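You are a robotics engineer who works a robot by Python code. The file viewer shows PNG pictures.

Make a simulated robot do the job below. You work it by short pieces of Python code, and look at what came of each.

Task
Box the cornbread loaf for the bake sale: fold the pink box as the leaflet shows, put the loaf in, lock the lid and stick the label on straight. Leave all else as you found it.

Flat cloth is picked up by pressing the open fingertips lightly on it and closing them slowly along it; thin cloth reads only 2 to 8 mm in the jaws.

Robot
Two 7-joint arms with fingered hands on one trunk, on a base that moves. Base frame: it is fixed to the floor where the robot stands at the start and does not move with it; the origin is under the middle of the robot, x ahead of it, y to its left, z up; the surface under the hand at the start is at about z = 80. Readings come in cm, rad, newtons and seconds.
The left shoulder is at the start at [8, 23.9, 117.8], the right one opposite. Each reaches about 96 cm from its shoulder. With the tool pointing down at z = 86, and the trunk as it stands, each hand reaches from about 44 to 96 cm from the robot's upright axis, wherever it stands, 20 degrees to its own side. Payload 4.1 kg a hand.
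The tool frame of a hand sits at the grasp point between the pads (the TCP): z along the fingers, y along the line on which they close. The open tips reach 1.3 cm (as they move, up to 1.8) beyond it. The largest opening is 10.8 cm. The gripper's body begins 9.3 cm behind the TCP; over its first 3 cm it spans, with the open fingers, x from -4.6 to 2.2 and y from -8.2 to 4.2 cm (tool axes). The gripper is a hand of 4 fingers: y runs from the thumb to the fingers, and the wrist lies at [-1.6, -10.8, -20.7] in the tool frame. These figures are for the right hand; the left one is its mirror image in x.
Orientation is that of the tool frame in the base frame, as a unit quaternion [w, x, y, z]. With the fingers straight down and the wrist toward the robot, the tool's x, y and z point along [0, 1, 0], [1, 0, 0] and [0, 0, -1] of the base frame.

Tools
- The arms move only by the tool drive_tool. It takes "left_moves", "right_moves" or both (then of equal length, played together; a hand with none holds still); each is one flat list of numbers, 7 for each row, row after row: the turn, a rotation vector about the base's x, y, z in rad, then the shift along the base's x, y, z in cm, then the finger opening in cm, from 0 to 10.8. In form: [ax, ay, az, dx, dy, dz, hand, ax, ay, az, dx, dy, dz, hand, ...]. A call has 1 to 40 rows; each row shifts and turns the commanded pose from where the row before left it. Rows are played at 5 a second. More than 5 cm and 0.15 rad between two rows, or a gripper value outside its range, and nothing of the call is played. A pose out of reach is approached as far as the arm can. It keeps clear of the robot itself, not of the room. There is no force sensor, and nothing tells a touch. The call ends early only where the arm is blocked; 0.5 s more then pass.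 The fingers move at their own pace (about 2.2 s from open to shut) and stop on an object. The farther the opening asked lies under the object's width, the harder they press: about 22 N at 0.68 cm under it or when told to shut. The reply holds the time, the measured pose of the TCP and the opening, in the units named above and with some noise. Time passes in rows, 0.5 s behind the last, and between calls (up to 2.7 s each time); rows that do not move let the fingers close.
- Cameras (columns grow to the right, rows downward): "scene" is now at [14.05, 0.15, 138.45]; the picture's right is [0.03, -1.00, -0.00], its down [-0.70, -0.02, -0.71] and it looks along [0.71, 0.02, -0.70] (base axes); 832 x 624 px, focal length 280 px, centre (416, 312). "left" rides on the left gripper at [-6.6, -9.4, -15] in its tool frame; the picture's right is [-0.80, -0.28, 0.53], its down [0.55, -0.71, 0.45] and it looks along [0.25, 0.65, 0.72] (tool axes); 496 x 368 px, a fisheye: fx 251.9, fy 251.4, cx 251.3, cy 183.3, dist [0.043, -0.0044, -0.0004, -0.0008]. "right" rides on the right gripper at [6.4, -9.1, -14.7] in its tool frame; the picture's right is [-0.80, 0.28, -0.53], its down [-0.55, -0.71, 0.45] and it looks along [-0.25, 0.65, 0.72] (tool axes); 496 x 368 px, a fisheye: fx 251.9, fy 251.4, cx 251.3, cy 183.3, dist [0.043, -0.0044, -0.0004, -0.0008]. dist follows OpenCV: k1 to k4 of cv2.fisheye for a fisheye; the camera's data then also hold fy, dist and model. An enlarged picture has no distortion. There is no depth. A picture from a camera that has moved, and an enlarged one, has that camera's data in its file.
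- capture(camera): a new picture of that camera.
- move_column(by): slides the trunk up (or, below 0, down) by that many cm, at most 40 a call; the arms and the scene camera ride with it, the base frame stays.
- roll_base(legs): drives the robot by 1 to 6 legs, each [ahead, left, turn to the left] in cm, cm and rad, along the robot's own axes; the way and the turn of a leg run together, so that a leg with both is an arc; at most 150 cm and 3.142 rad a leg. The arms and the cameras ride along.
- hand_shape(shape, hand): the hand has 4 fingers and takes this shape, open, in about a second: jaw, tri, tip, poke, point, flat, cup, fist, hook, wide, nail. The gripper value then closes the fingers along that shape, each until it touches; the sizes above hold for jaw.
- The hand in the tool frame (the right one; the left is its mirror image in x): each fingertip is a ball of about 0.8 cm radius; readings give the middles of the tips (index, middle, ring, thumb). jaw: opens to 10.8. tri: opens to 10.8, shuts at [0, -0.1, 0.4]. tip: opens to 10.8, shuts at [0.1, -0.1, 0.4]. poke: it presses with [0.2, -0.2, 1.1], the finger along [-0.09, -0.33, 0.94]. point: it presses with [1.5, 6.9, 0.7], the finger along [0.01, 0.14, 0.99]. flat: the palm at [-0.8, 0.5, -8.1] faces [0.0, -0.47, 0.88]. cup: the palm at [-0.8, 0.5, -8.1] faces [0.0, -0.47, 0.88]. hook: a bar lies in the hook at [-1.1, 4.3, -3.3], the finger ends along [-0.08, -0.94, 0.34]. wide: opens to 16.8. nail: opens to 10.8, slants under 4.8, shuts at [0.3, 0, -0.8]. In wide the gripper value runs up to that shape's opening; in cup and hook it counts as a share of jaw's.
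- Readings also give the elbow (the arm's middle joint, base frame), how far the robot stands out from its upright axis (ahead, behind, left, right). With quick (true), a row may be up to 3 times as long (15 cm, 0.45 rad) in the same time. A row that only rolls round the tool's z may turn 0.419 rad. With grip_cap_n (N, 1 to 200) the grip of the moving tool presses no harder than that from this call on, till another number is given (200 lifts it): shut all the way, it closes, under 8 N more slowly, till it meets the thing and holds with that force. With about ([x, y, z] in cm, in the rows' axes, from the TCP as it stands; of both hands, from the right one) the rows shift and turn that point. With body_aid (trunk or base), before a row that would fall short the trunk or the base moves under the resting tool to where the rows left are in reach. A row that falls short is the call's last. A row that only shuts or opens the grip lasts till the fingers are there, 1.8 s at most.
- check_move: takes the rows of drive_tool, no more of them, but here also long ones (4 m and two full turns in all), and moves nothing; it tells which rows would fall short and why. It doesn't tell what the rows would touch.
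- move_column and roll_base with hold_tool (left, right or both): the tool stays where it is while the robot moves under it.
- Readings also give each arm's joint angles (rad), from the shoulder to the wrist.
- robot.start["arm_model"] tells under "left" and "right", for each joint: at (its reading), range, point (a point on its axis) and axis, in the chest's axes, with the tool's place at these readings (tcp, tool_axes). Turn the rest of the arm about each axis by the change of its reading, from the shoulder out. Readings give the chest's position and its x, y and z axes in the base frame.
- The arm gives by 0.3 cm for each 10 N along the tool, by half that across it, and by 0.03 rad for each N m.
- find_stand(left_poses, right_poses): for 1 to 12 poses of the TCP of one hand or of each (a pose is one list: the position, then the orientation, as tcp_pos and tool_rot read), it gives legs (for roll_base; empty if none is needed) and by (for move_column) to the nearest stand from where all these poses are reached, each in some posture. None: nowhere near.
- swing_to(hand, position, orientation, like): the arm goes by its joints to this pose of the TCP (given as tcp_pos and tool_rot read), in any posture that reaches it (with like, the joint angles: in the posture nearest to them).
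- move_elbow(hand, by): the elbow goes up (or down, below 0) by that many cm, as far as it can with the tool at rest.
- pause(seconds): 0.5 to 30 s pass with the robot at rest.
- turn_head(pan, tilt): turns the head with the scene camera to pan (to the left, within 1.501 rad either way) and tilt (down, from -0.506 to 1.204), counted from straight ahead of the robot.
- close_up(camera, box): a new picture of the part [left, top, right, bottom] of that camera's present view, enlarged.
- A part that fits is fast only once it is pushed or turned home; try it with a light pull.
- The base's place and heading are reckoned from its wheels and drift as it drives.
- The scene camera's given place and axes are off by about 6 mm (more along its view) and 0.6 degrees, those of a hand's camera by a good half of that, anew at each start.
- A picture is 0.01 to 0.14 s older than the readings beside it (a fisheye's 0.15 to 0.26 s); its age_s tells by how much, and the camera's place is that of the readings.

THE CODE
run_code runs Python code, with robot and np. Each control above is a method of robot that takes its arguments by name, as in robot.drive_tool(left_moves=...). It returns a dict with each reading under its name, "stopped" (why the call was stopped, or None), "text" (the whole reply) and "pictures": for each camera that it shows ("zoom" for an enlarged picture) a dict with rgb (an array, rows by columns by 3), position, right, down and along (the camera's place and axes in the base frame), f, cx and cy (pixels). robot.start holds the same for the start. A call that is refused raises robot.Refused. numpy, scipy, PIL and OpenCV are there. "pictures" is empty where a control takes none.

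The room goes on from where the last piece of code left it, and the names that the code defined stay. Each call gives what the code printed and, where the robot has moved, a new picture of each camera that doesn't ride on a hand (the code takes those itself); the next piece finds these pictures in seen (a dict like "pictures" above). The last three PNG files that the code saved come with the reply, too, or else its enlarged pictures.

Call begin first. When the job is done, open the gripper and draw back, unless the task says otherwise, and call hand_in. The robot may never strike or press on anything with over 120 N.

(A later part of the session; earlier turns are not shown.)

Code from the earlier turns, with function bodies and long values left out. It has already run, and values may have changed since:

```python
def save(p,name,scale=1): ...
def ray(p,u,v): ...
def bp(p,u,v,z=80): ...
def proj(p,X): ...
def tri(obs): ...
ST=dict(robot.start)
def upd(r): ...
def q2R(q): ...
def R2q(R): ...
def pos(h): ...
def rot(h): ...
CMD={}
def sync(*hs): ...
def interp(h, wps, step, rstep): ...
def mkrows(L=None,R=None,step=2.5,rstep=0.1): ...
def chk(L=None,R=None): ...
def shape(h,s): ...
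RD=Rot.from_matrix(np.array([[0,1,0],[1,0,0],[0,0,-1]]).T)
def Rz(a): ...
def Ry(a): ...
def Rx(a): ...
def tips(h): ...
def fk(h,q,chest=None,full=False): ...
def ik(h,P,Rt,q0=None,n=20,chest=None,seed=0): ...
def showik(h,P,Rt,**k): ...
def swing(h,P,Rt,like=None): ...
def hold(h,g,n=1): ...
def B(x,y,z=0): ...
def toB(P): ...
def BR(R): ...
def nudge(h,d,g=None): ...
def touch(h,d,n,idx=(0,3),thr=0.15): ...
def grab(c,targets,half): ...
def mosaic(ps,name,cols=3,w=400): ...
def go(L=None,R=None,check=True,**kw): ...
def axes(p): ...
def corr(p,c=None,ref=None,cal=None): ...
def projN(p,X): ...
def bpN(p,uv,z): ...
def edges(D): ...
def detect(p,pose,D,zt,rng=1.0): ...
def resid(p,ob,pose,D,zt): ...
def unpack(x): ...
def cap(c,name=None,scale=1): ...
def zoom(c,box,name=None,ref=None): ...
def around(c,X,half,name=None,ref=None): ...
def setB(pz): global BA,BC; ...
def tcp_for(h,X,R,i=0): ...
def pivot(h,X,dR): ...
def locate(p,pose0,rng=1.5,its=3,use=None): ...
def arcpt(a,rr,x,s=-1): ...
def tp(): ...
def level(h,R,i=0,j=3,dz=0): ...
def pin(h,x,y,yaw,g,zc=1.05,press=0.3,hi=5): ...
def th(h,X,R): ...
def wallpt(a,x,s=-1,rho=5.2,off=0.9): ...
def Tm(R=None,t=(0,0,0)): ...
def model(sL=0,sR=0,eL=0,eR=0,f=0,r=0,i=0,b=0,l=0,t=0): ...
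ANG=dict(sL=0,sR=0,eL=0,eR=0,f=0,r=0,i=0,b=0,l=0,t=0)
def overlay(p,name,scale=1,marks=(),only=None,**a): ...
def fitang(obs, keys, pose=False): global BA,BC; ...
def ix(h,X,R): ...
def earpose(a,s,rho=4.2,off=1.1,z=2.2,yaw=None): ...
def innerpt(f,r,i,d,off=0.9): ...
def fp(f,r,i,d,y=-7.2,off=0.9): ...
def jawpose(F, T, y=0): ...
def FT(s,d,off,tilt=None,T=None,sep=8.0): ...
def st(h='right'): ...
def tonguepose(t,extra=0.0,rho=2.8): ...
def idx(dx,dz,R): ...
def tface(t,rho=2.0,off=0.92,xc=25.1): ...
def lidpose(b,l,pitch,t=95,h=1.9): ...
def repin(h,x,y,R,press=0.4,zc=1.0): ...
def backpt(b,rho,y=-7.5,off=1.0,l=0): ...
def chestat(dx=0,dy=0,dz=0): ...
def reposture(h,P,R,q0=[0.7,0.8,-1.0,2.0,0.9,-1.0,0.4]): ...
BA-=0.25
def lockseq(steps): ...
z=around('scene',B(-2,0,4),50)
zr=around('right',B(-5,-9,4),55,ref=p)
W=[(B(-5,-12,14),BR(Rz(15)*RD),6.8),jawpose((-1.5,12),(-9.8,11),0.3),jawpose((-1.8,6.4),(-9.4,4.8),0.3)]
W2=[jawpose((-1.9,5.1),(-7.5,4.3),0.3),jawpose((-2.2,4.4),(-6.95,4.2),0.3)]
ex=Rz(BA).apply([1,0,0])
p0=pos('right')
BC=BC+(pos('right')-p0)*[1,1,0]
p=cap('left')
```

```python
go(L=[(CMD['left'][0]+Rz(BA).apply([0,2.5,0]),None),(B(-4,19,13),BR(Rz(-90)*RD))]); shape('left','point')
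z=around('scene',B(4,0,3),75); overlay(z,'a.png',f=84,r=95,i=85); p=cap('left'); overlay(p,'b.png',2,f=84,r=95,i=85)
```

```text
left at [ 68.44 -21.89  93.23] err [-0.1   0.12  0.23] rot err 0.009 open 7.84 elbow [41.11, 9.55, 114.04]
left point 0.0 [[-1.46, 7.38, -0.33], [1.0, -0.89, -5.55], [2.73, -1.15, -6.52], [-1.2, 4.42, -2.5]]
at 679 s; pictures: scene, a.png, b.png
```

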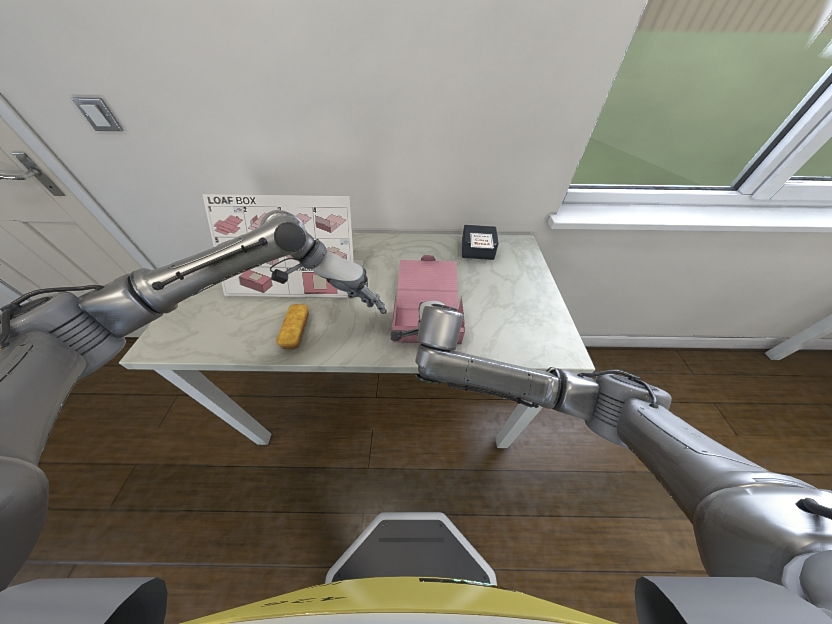

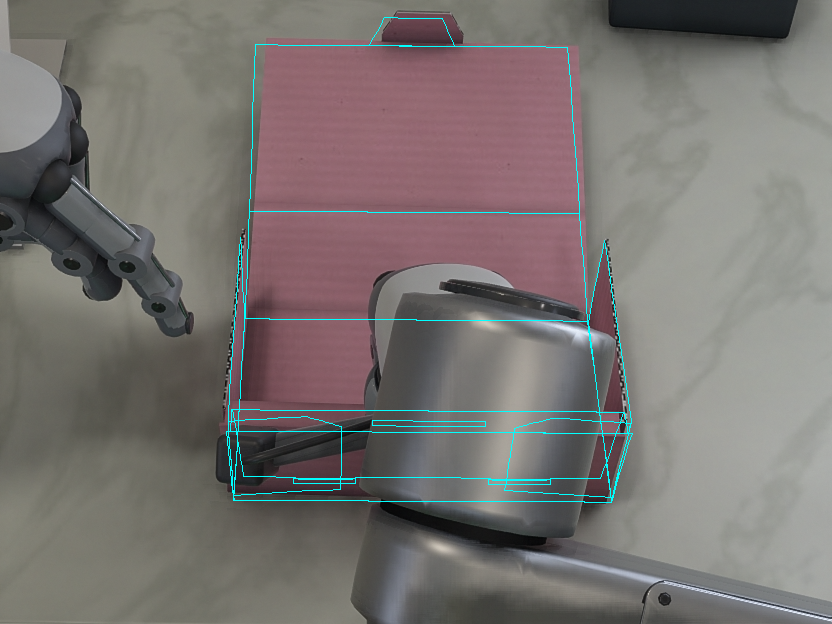

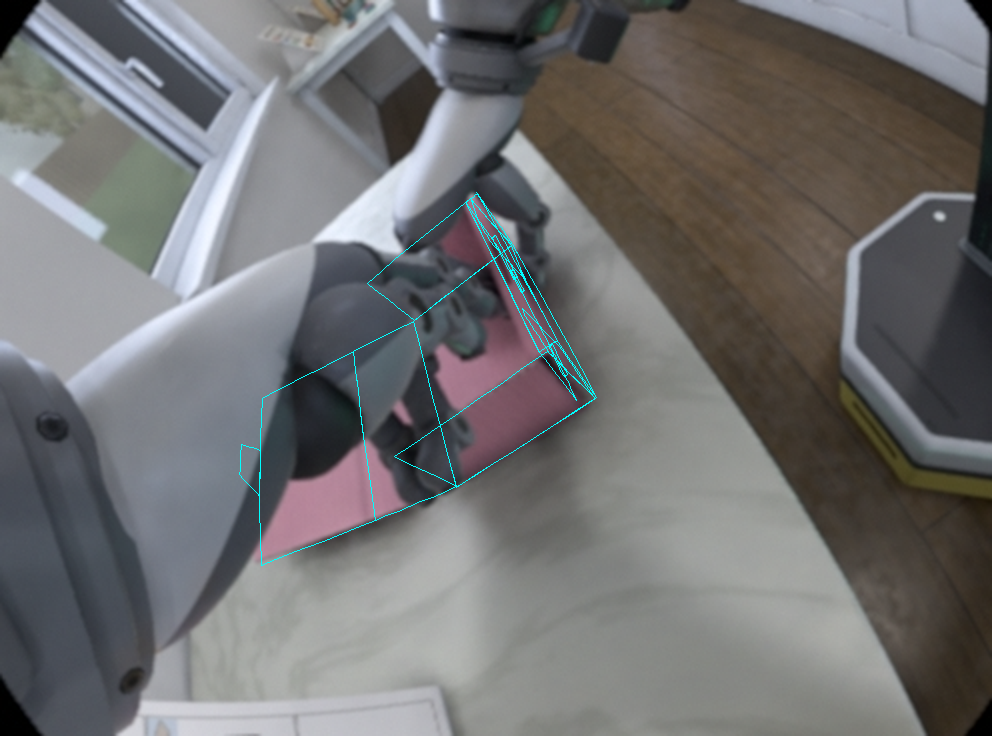

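```python
import inspect
ANG.update(f=84,r=95,i=85,b=15.5)
fitang([(z,'lid',2,267,39),(z,'lid',1,579,47),(z,'sideL',2,244,230),(z,'sideR',2,607,240),(z,'floor',3,591,323),(z,'front',2,221,425),(z,'front',3,228,492),(z,'rim',2,226,402)],['f','b'],pose=True)
m=model(**ANG); print([toB(x) for x in m['rim']])
RL=BR(Rz(-90)*RD); hold('left',0,1); print(ST['left_fingertips'])
xr=toB(m['rim'][1:3].mean(0))[0]-0.42
go(L=[ix('left',B(xr,7.2,10.5),RL),ix('left',B(xr,7.2,8.3),RL)],step=1.5); st('left')
overlay(around('scene',B(-5,6,7),30),'a.png',marks=[tips('left')[0]]); overlay(around('right',B(-5.5,7,7),60),'b.png',1.6)
```

```text
{'f': 82.9, 'b': 15.3} [ 73.81 -40.67  80.  ] 1.31 res [ 0. -0.  1.  0. -1.  0. -0.  1. -1. -1. -1. -1.  1. -1.  1.  1.]
[array([-6.93, -9.35,  6.78]), array([-5.69, -9.35,  6.82]), array([-5.69,  9.35,  6.82]), array([-6.93,  9.35,  6.78])]
[[-1.51, 6.66, 0.01], [1.13, -0.82, -6.1], [2.68, -1.13, -6.72], [-1.13, 3.69, -2.93]]
left at [ 68.72 -26.95  88.47] err [-0.17 -0.03  0.16] rot err 0.002 open 10.36 elbow [43.08, 5.7, 111.44]
[array([-6.27,  7.17,  8.47]), array([-5.89, 10.4 , 11.39])] err [-0.17 -0.03  0.16] 10.36
at 681 s; pictures: scene, a.png, b.png
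```

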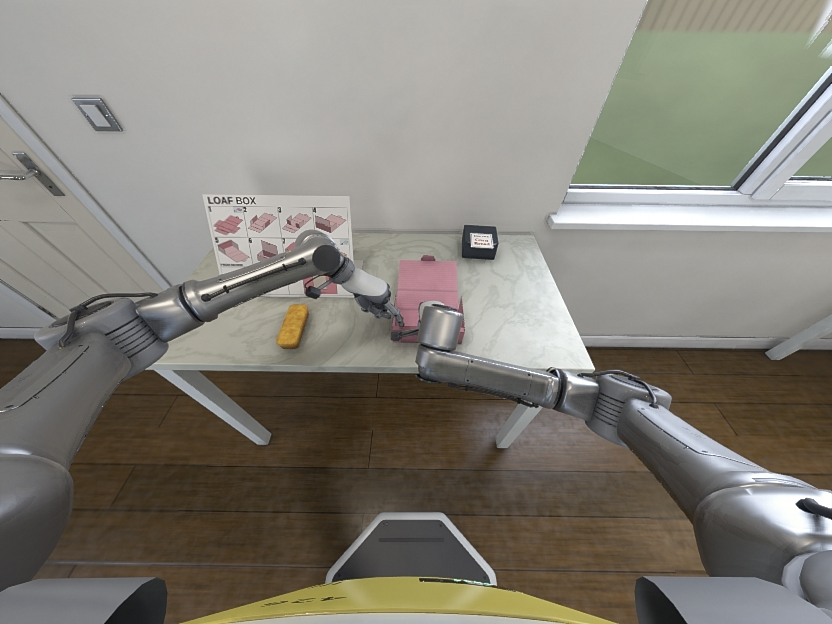

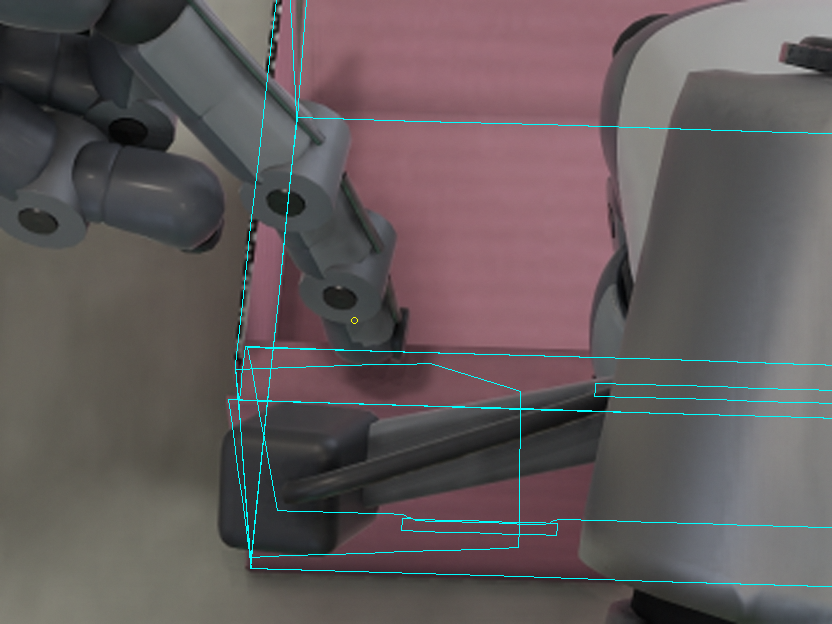

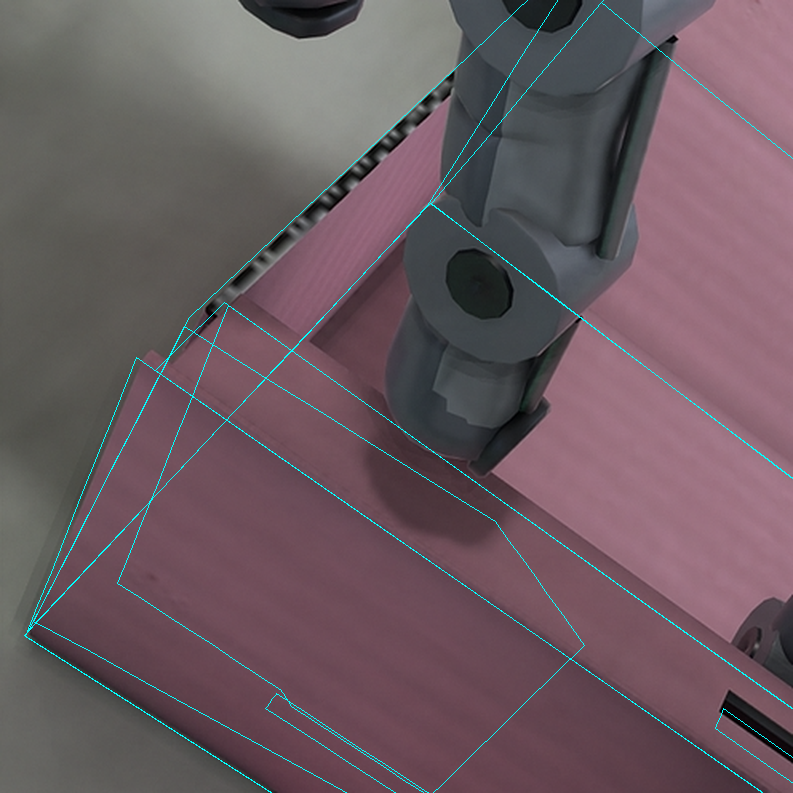

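```python
nudge('left',Rz(BA).apply([0.25,0,-0.4])); 
touch('left',[0,0,-0.15],8,idx=(0,),thr=0.22)
hold('right',2.2,1); hold('right',4.2,1); st('left')
ims=[around('right',B(-5.5,7,7),70)]
for k in range(3):
    nudge('left',Rz(BA).apply([0.3,0,0])); st('left'); ims.append(around('right',B(-5.5,7,7),70))
mosaic(ims,'a.png',cols=2,w=450)
ANG.update(f=90,r=90,i=90); overlay(around('scene',B(-3,4,5),45),'b.png')
```

```text
cmd [-4.35 13.86  7.76] lag 0.17 tips give [-0.] tips [array([-5.86,  7.25,  7.99])]
cmd [-4.35 13.86  7.61] lag 0.06 tips give [-0.] tips [array([-5.8 ,  7.2 ,  7.73])]
cmd [-4.35 13.86  7.46] lag 0.16 tips give [-0.] tips [array([-6.  ,  7.21,  7.68])]
cmd [-4.35 13.86  7.31] lag 0.07 tips give [-0.05] tips [array([-6.05,  7.02,  7.41])]
cmd [-4.35 13.86  7.16] lag 0.07 tips give [-0.05] tips [array([-6.07,  7.11,  7.27])]
cmd [-4.35 13.86  7.01] lag 0.20 tips give [0.] tips [array([-6.19,  7.14,  7.33])]
cmd [-4.35 13.86  6.86] lag 0.32 tips give [0.07] tips [array([-6.14,  6.96,  7.4 ])]
[array([-6.11,  6.77,  7.35]), array([-5.73, 10.25, 10.2 ])] err [-0.26 -0.22  0.37] 0.02
[array([-5.73,  7.08,  7.21]), array([-5.28, 10.41, 10.07])] err [-0.1  -0.06  0.24] 0.02
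[array([-5.54,  6.97,  7.26]), array([-5.16, 10.34, 10.16])] err [-0.29 -0.13  0.33] 0.02
[array([-5.22,  7.04,  7.43]), array([-4.77, 10.35, 10.24])] err [-0.2  -0.13  0.41] 0.02
at 692 s; pictures: scene, a.png, b.png
```

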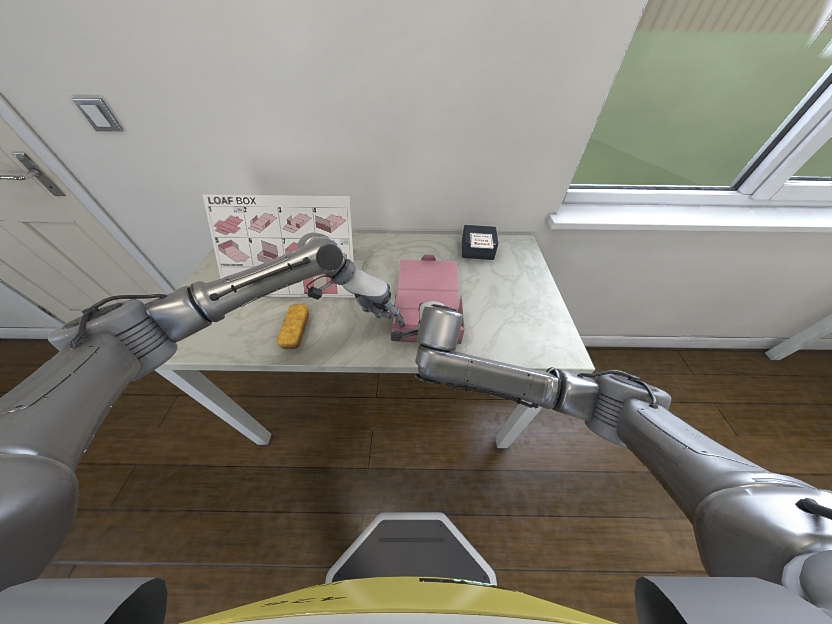

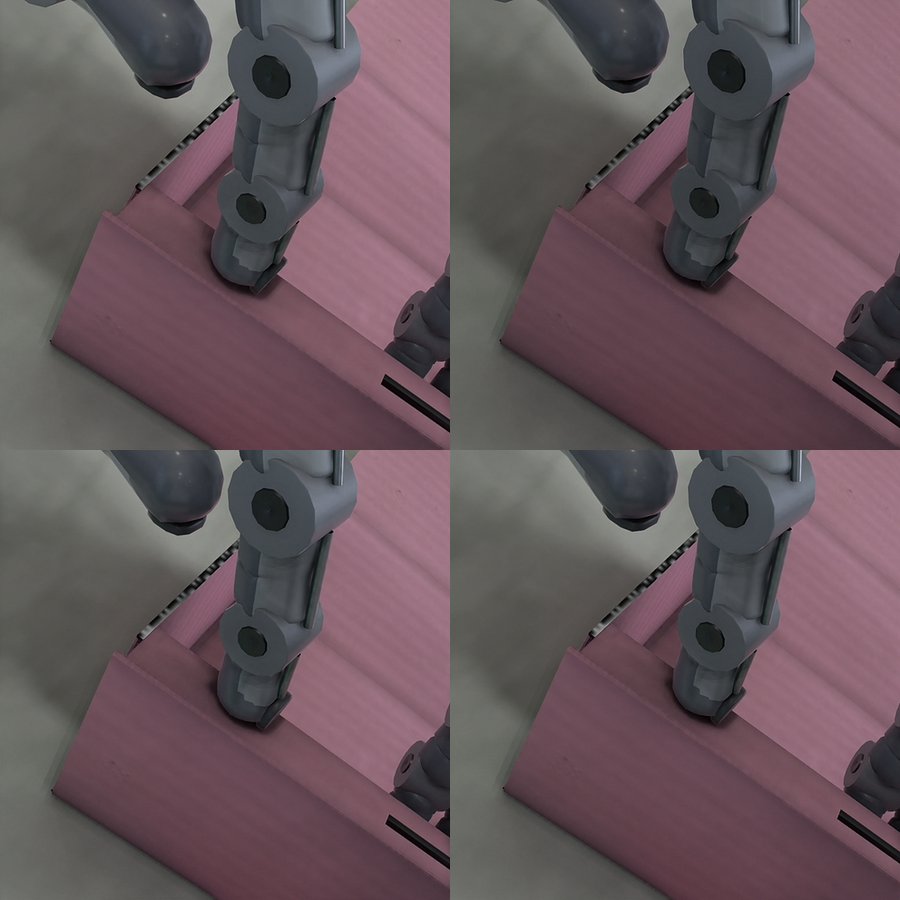

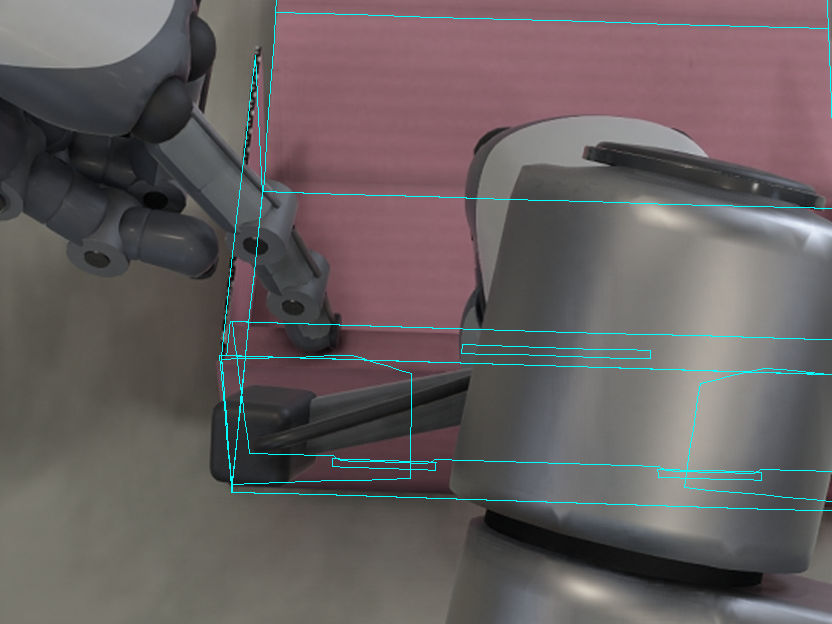

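```python
overlay(cap('left'),'a.png',1.6)
go(R=[(CMD['right'][0]+[0,0,8],None),(B(9,-6,14),BR(Rz(85)*RD))])
p=cap('right'); print(toB(p['position'])); overlay(p,'b.png',1.6); zz=around('right',B(-5,-3,3),60,ref=p); save(zz,'c.png',2)
```

```text
right at [ 82.74 -46.22  94.05] err [-0.2   0.24  0.05] rot err 0.007 open 3.96 elbow [53.25, -73.84, 117.71]
[  1.31 -15.07  29.59]
at 696 s; pictures: scene, a.png, b.png, c.png
```

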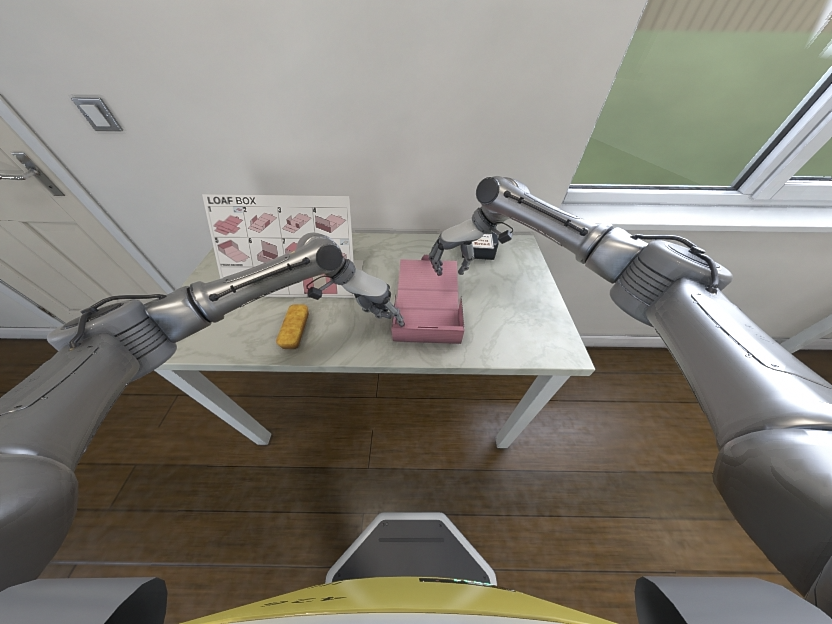

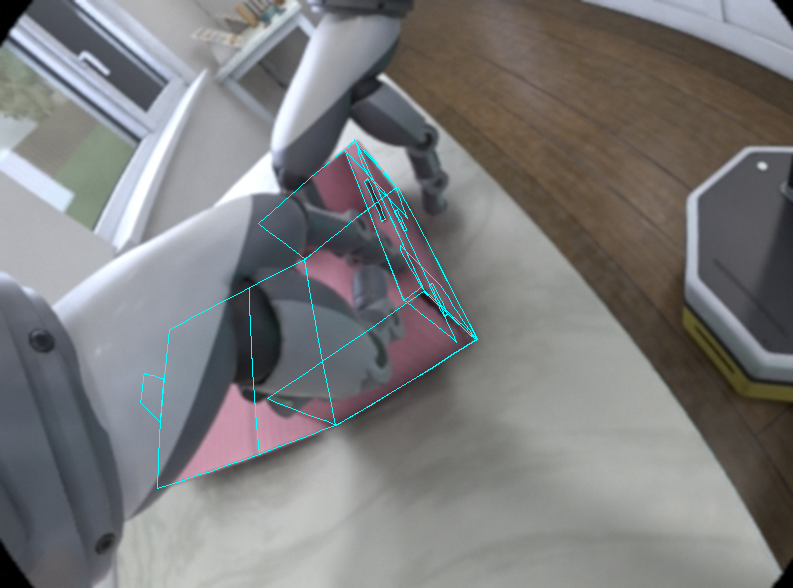

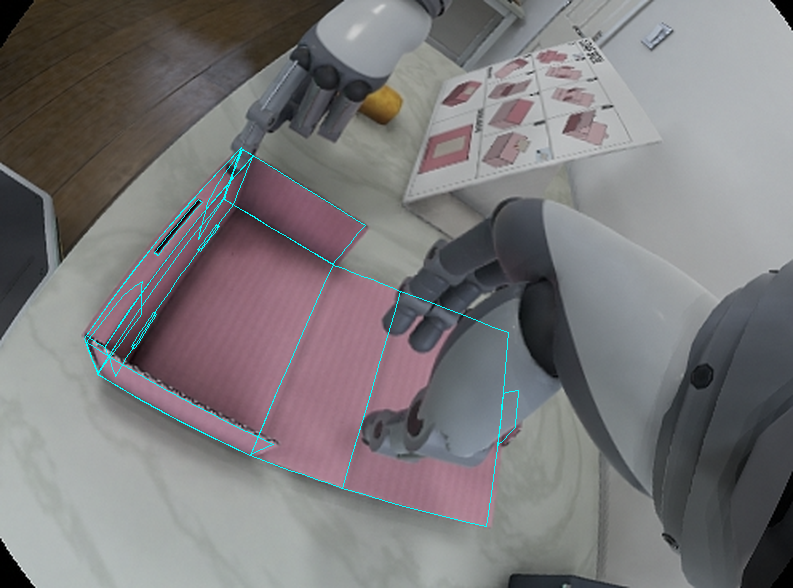

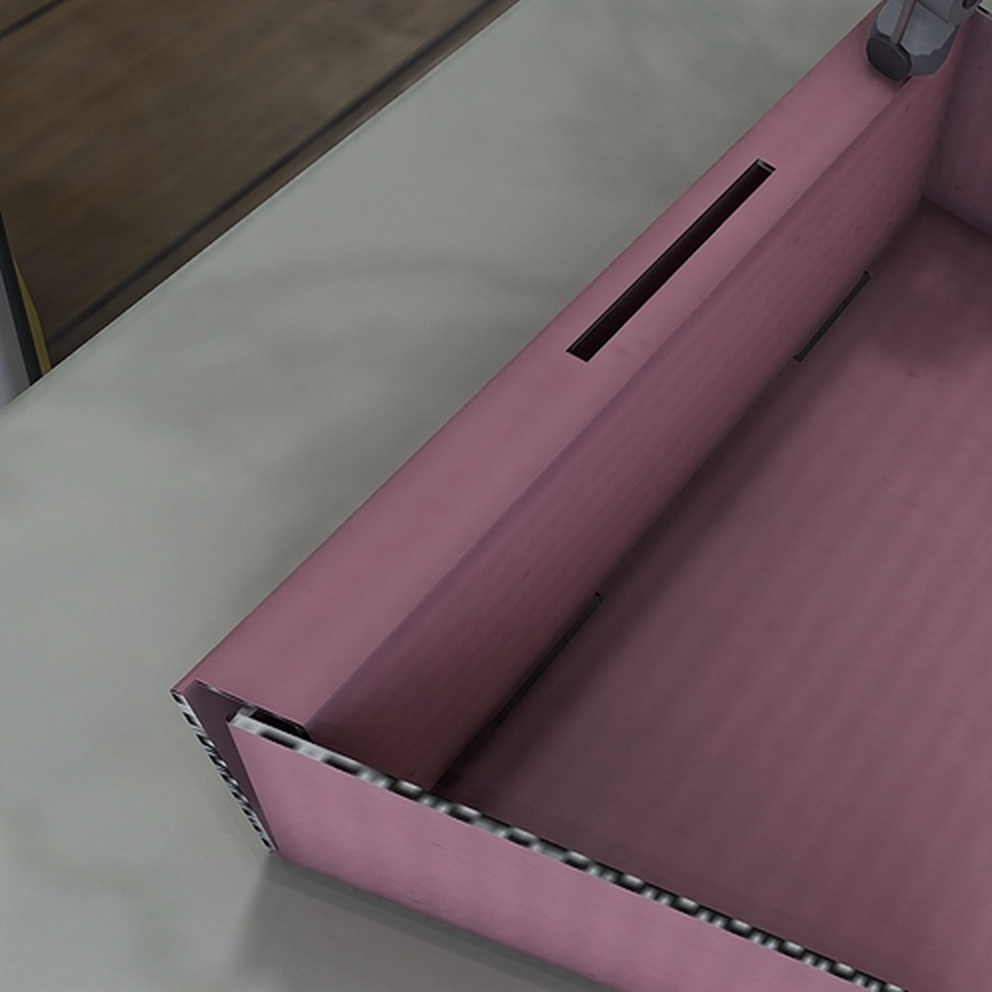

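```python
W=[(B(-5,-6,14),BR(Rz(10)*RD),4.5),jawpose((-2.4,11),(-8.5,11),-2.5),jawpose((-2.4,5.7),(-8.5,5.6),-2.5)]
go(R=W); ims=[]
for dx in (0.9,0.35,0.3,0.2):
    nudge('right',Rz(BA).apply([dx,0,0])); st(); st('left'); ims.append(around('left',B(-5.5,9.4,5.5),35))
mosaic(ims,'a.png',cols=2,w=450)
overlay(around('scene',B(-3,4,5),45),'b.png')
```

```text
right at [ 68.43 -43.21  86.01] err [0.03 0.08 0.03] rot err 0.004 open 4.27 elbow [45.3, -76.83, 104.03]
[array([-1.54, -1.59,  5.64]), array([-7.55, -2.78,  5.7 ])] err [-0.01 -0.01  0.03] 4.27
[array([-5.18,  7.04,  7.3 ]), array([-4.8 , 10.47, 10.14])] err [-0.23 -0.    0.31] 10.38
[array([-1.33, -1.52,  5.54]), array([-7.34, -2.71,  5.59])] err [-0.15  0.06 -0.08] 4.27
[array([-5.18,  7.04,  7.3 ]), array([-4.8 , 10.47, 10.14])] err [-0.23 -0.    0.31] 10.38
[array([-0.9 , -1.49,  5.64]), array([-7.13, -2.77,  5.64])] err [-0.02  0.08  0.03] 4.28
[array([-5.25,  7.17,  7.31]), array([-4.8 , 10.47, 10.15])] err [-0.23 -0.    0.32] 10.38
[array([-0.92, -1.42,  5.71]), array([-7.24, -2.63,  5.71])] err [-0.24  0.15  0.1 ] 4.36
[array([-5.08,  7.06,  7.26]), array([-4.83, 10.49, 10.17])] err [-0.26  0.02  0.34] 0.02
at 703 s; pictures: scene, a.png, b.png
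```

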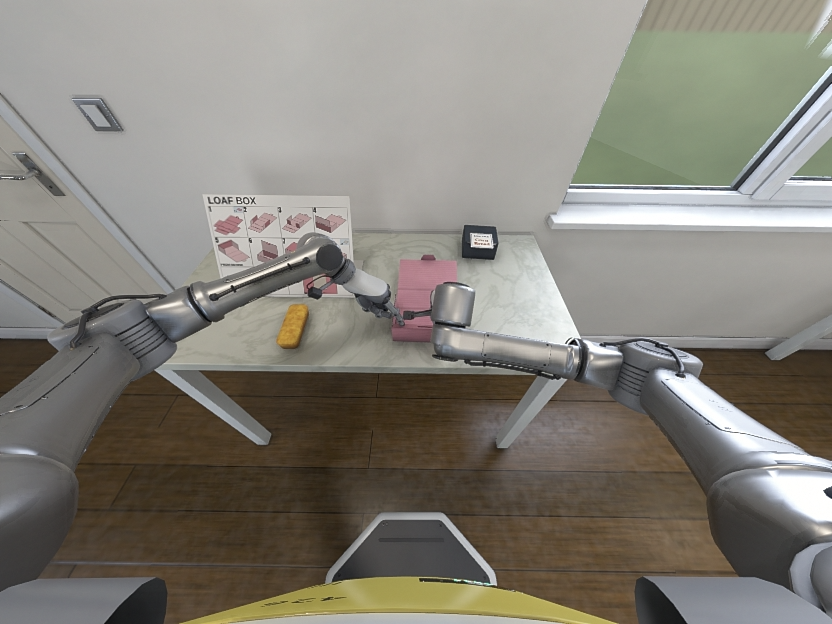

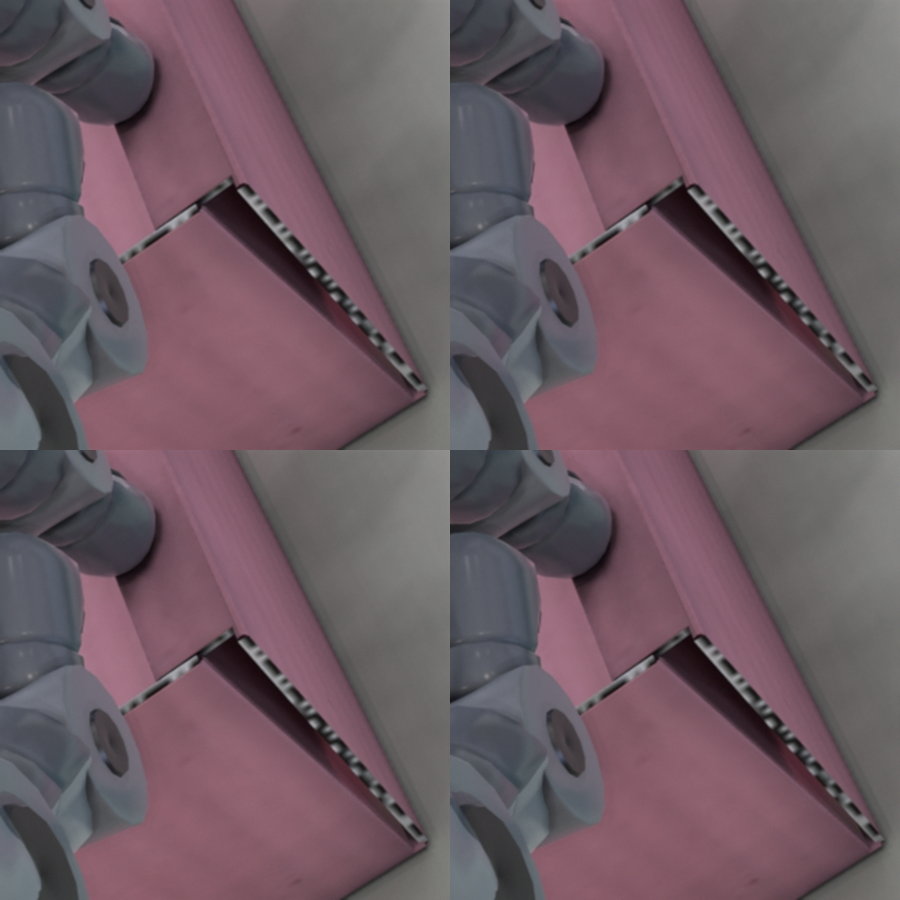

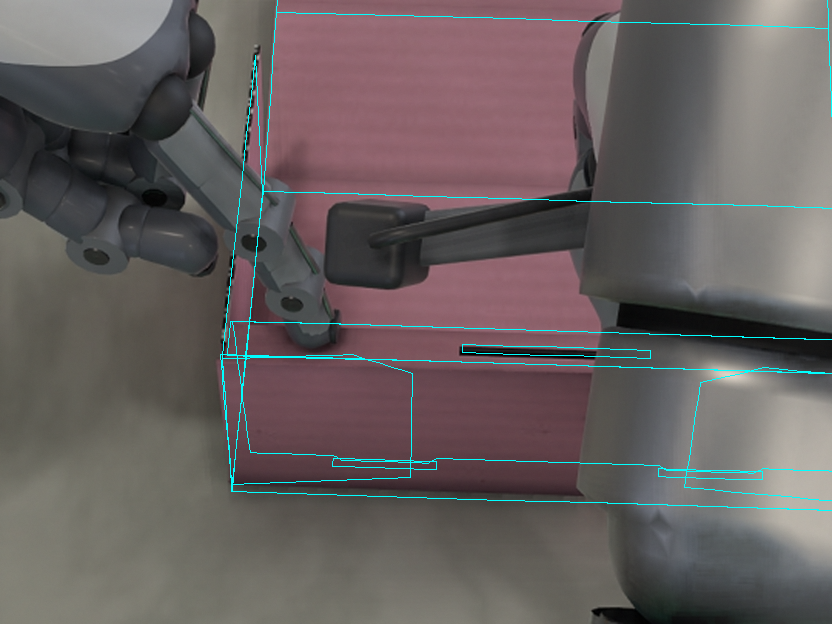

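```python
ims=[]
for dz in (0.25,0.25,0.3,0.6):
    nudge('left',[0,0,dz]); st('left'); ims.append(around('left',B(-5.5,9.4,5.5),35))
mosaic(ims,'a.png',cols=2,w=450)
go(L=[ix('left',B(-3,13,10),RL),ix('left',B(-1,13,6),BR(Rz(-90)*Ry(-25)*RD))])
p=cap('left'); print(toB(p['position'])); overlay(around('left',B(-5.5,9.4,4.5),35,ref=p),'b.png',1.8,only=['front','rim','inner','sideL'],f=87,r=93,i=87)
```

```text
[array([-5.04,  7.13,  7.4 ]), array([-4.81, 10.38, 10.34])] err [-0.24 -0.07  0.28] 0.02
[array([-5.03,  7.22,  7.38]), array([-4.72, 10.4 , 10.33])] err [-0.15 -0.03  0.05] 10.35
[array([-5.09,  7.18,  7.71]), array([-4.72, 10.4 , 10.6 ])] err [-0.15 -0.03  0.02] 10.35
[array([-4.99,  7.14,  8.35]), array([-4.62, 10.35, 11.24])] err [-0.05 -0.08  0.06] 0.0
left at [ 73.58 -21.72  83.19] err [-0.29 -0.07 -0.  ] rot err 0.010 open 0.0 elbow [41.84, 2.94, 105.92]
[-6.39 33.57 12.6 ]
at 708 s; pictures: scene, a.png, b.png
```

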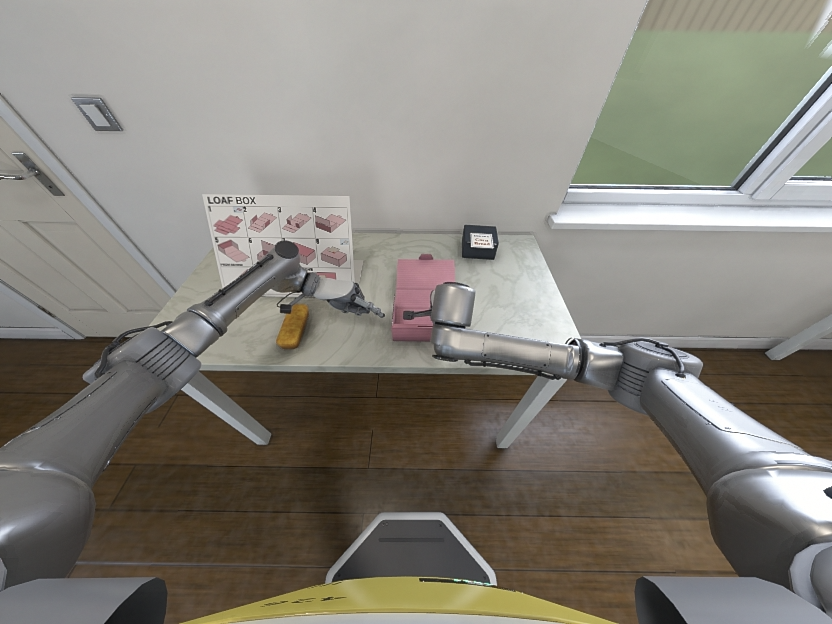

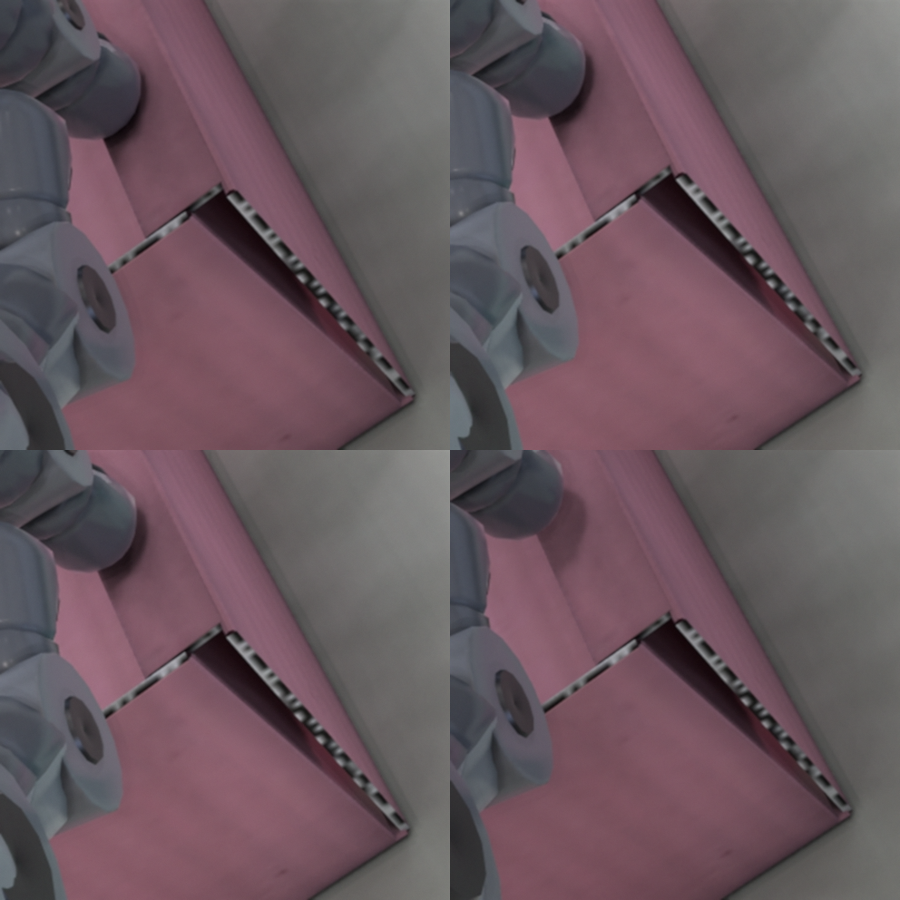

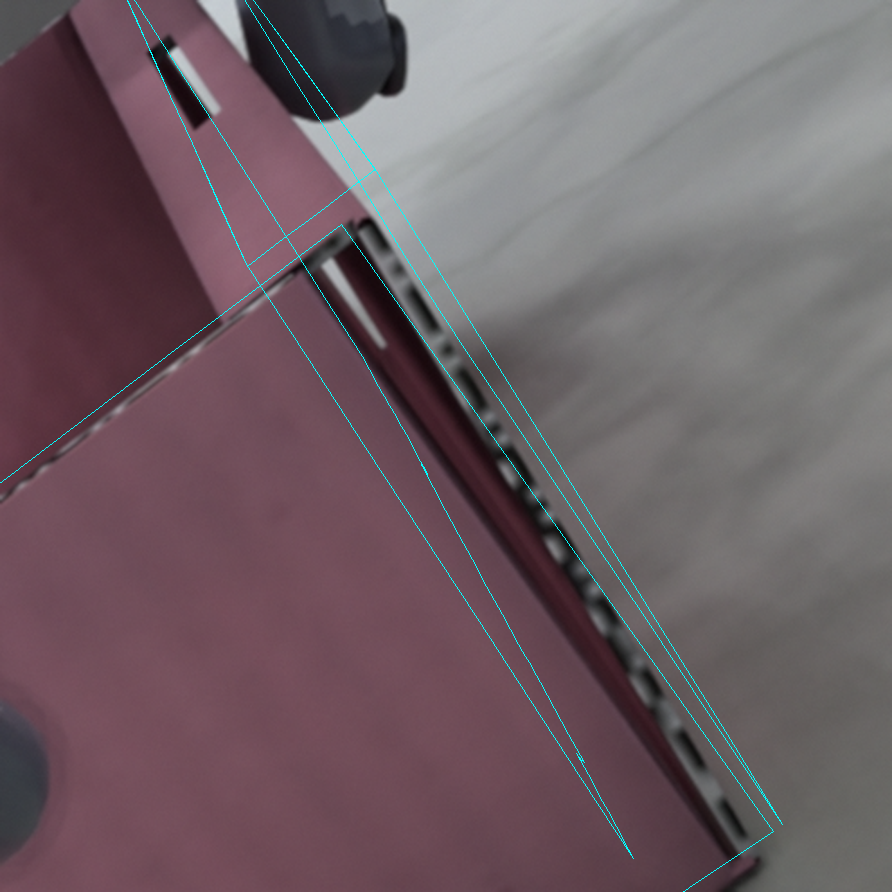

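```python
nudge('right',Rz(BA).apply([-0.6,0,0]),3.2)
go(L=[ix('left',B(-1,13,13),RL)]); shape('left','nail'); hold('left',8.0,2)
z=around('scene',B(4,0,3),75); overlay(z,'a.png',f=87,r=95,i=85)
overlay(cap('left'),'b.png',2,f=87,r=95,i=85)
```

```text
left at [ 73.6  -21.11  93.03] err [-0.26 -0.09  0.03] rot err 0.003 open 0.0 elbow [44.53, 6.16, 115.42]
left nail 10.32 [[0.04, 5.8, 0.45], [1.08, -0.33, -5.08], [2.76, -0.77, -6.02], [0.67, -5.52, 0.41]]
at 712 s; pictures: scene, a.png, b.png
```

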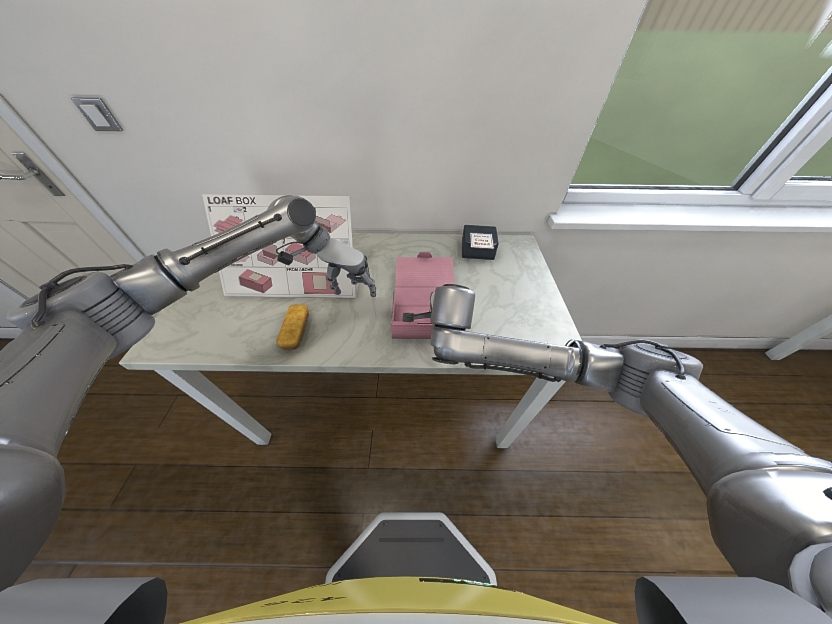

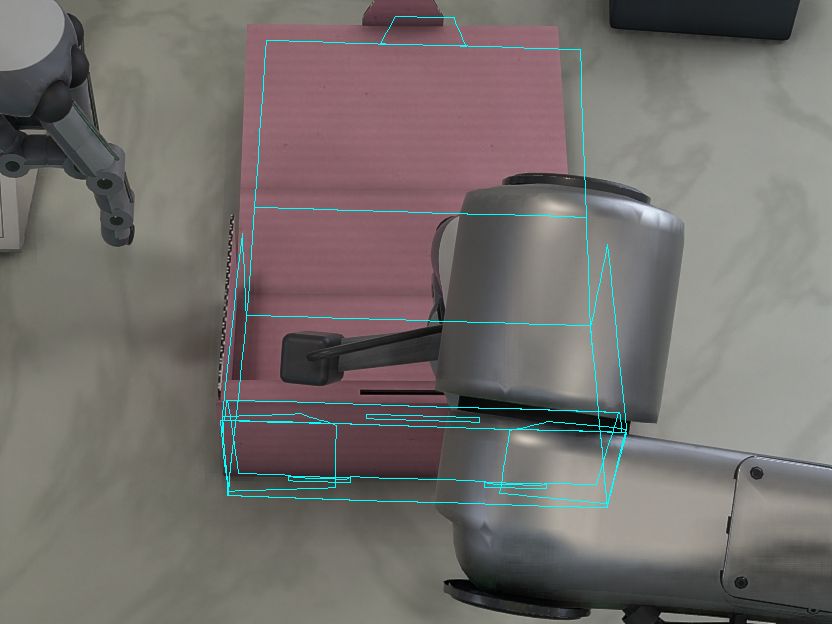

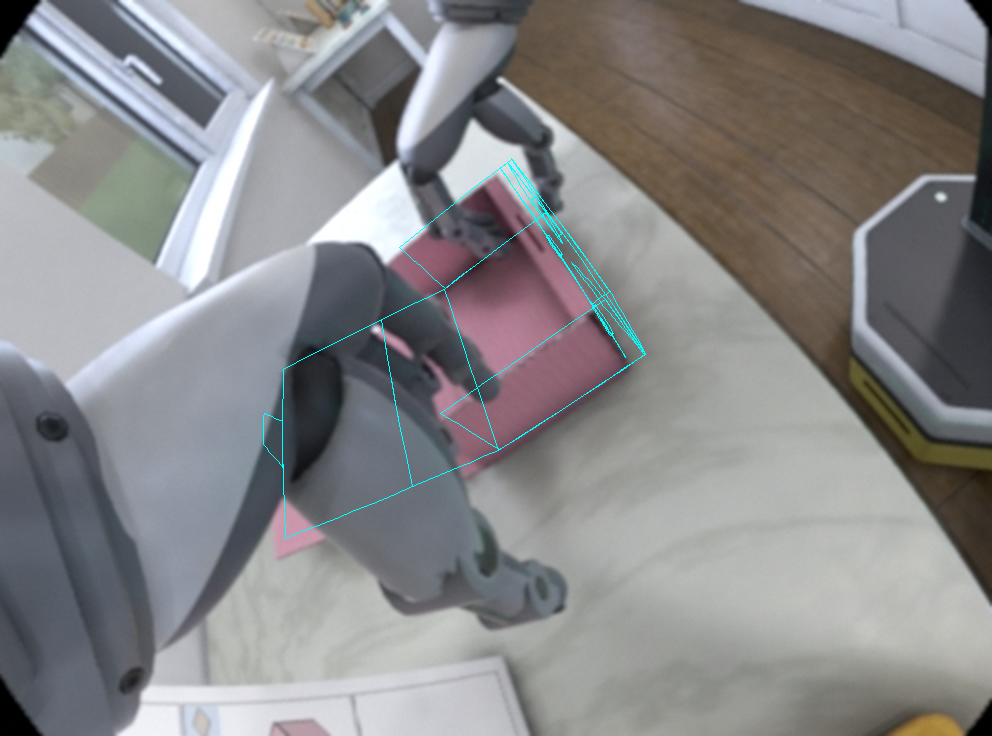

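```python
go(R=[(CMD['right'][0]+[0,0,6],None),(B(8,-8,14),BR(Rz(85)*RD))],quiet=True)
p=cap('right'); zz=around('right',B(-4,-3,3),60,ref=p); save(zz,'c.png',2); TABREF=(ST['t'],zz)
go(R=[(B(0,-22,12),BR(Rz(70)*RD))],quiet=True)
z=around('scene',B(6,0,3),75,'a.png')
```

```text
at 718 s; pictures: scene, c.png, a.png
```

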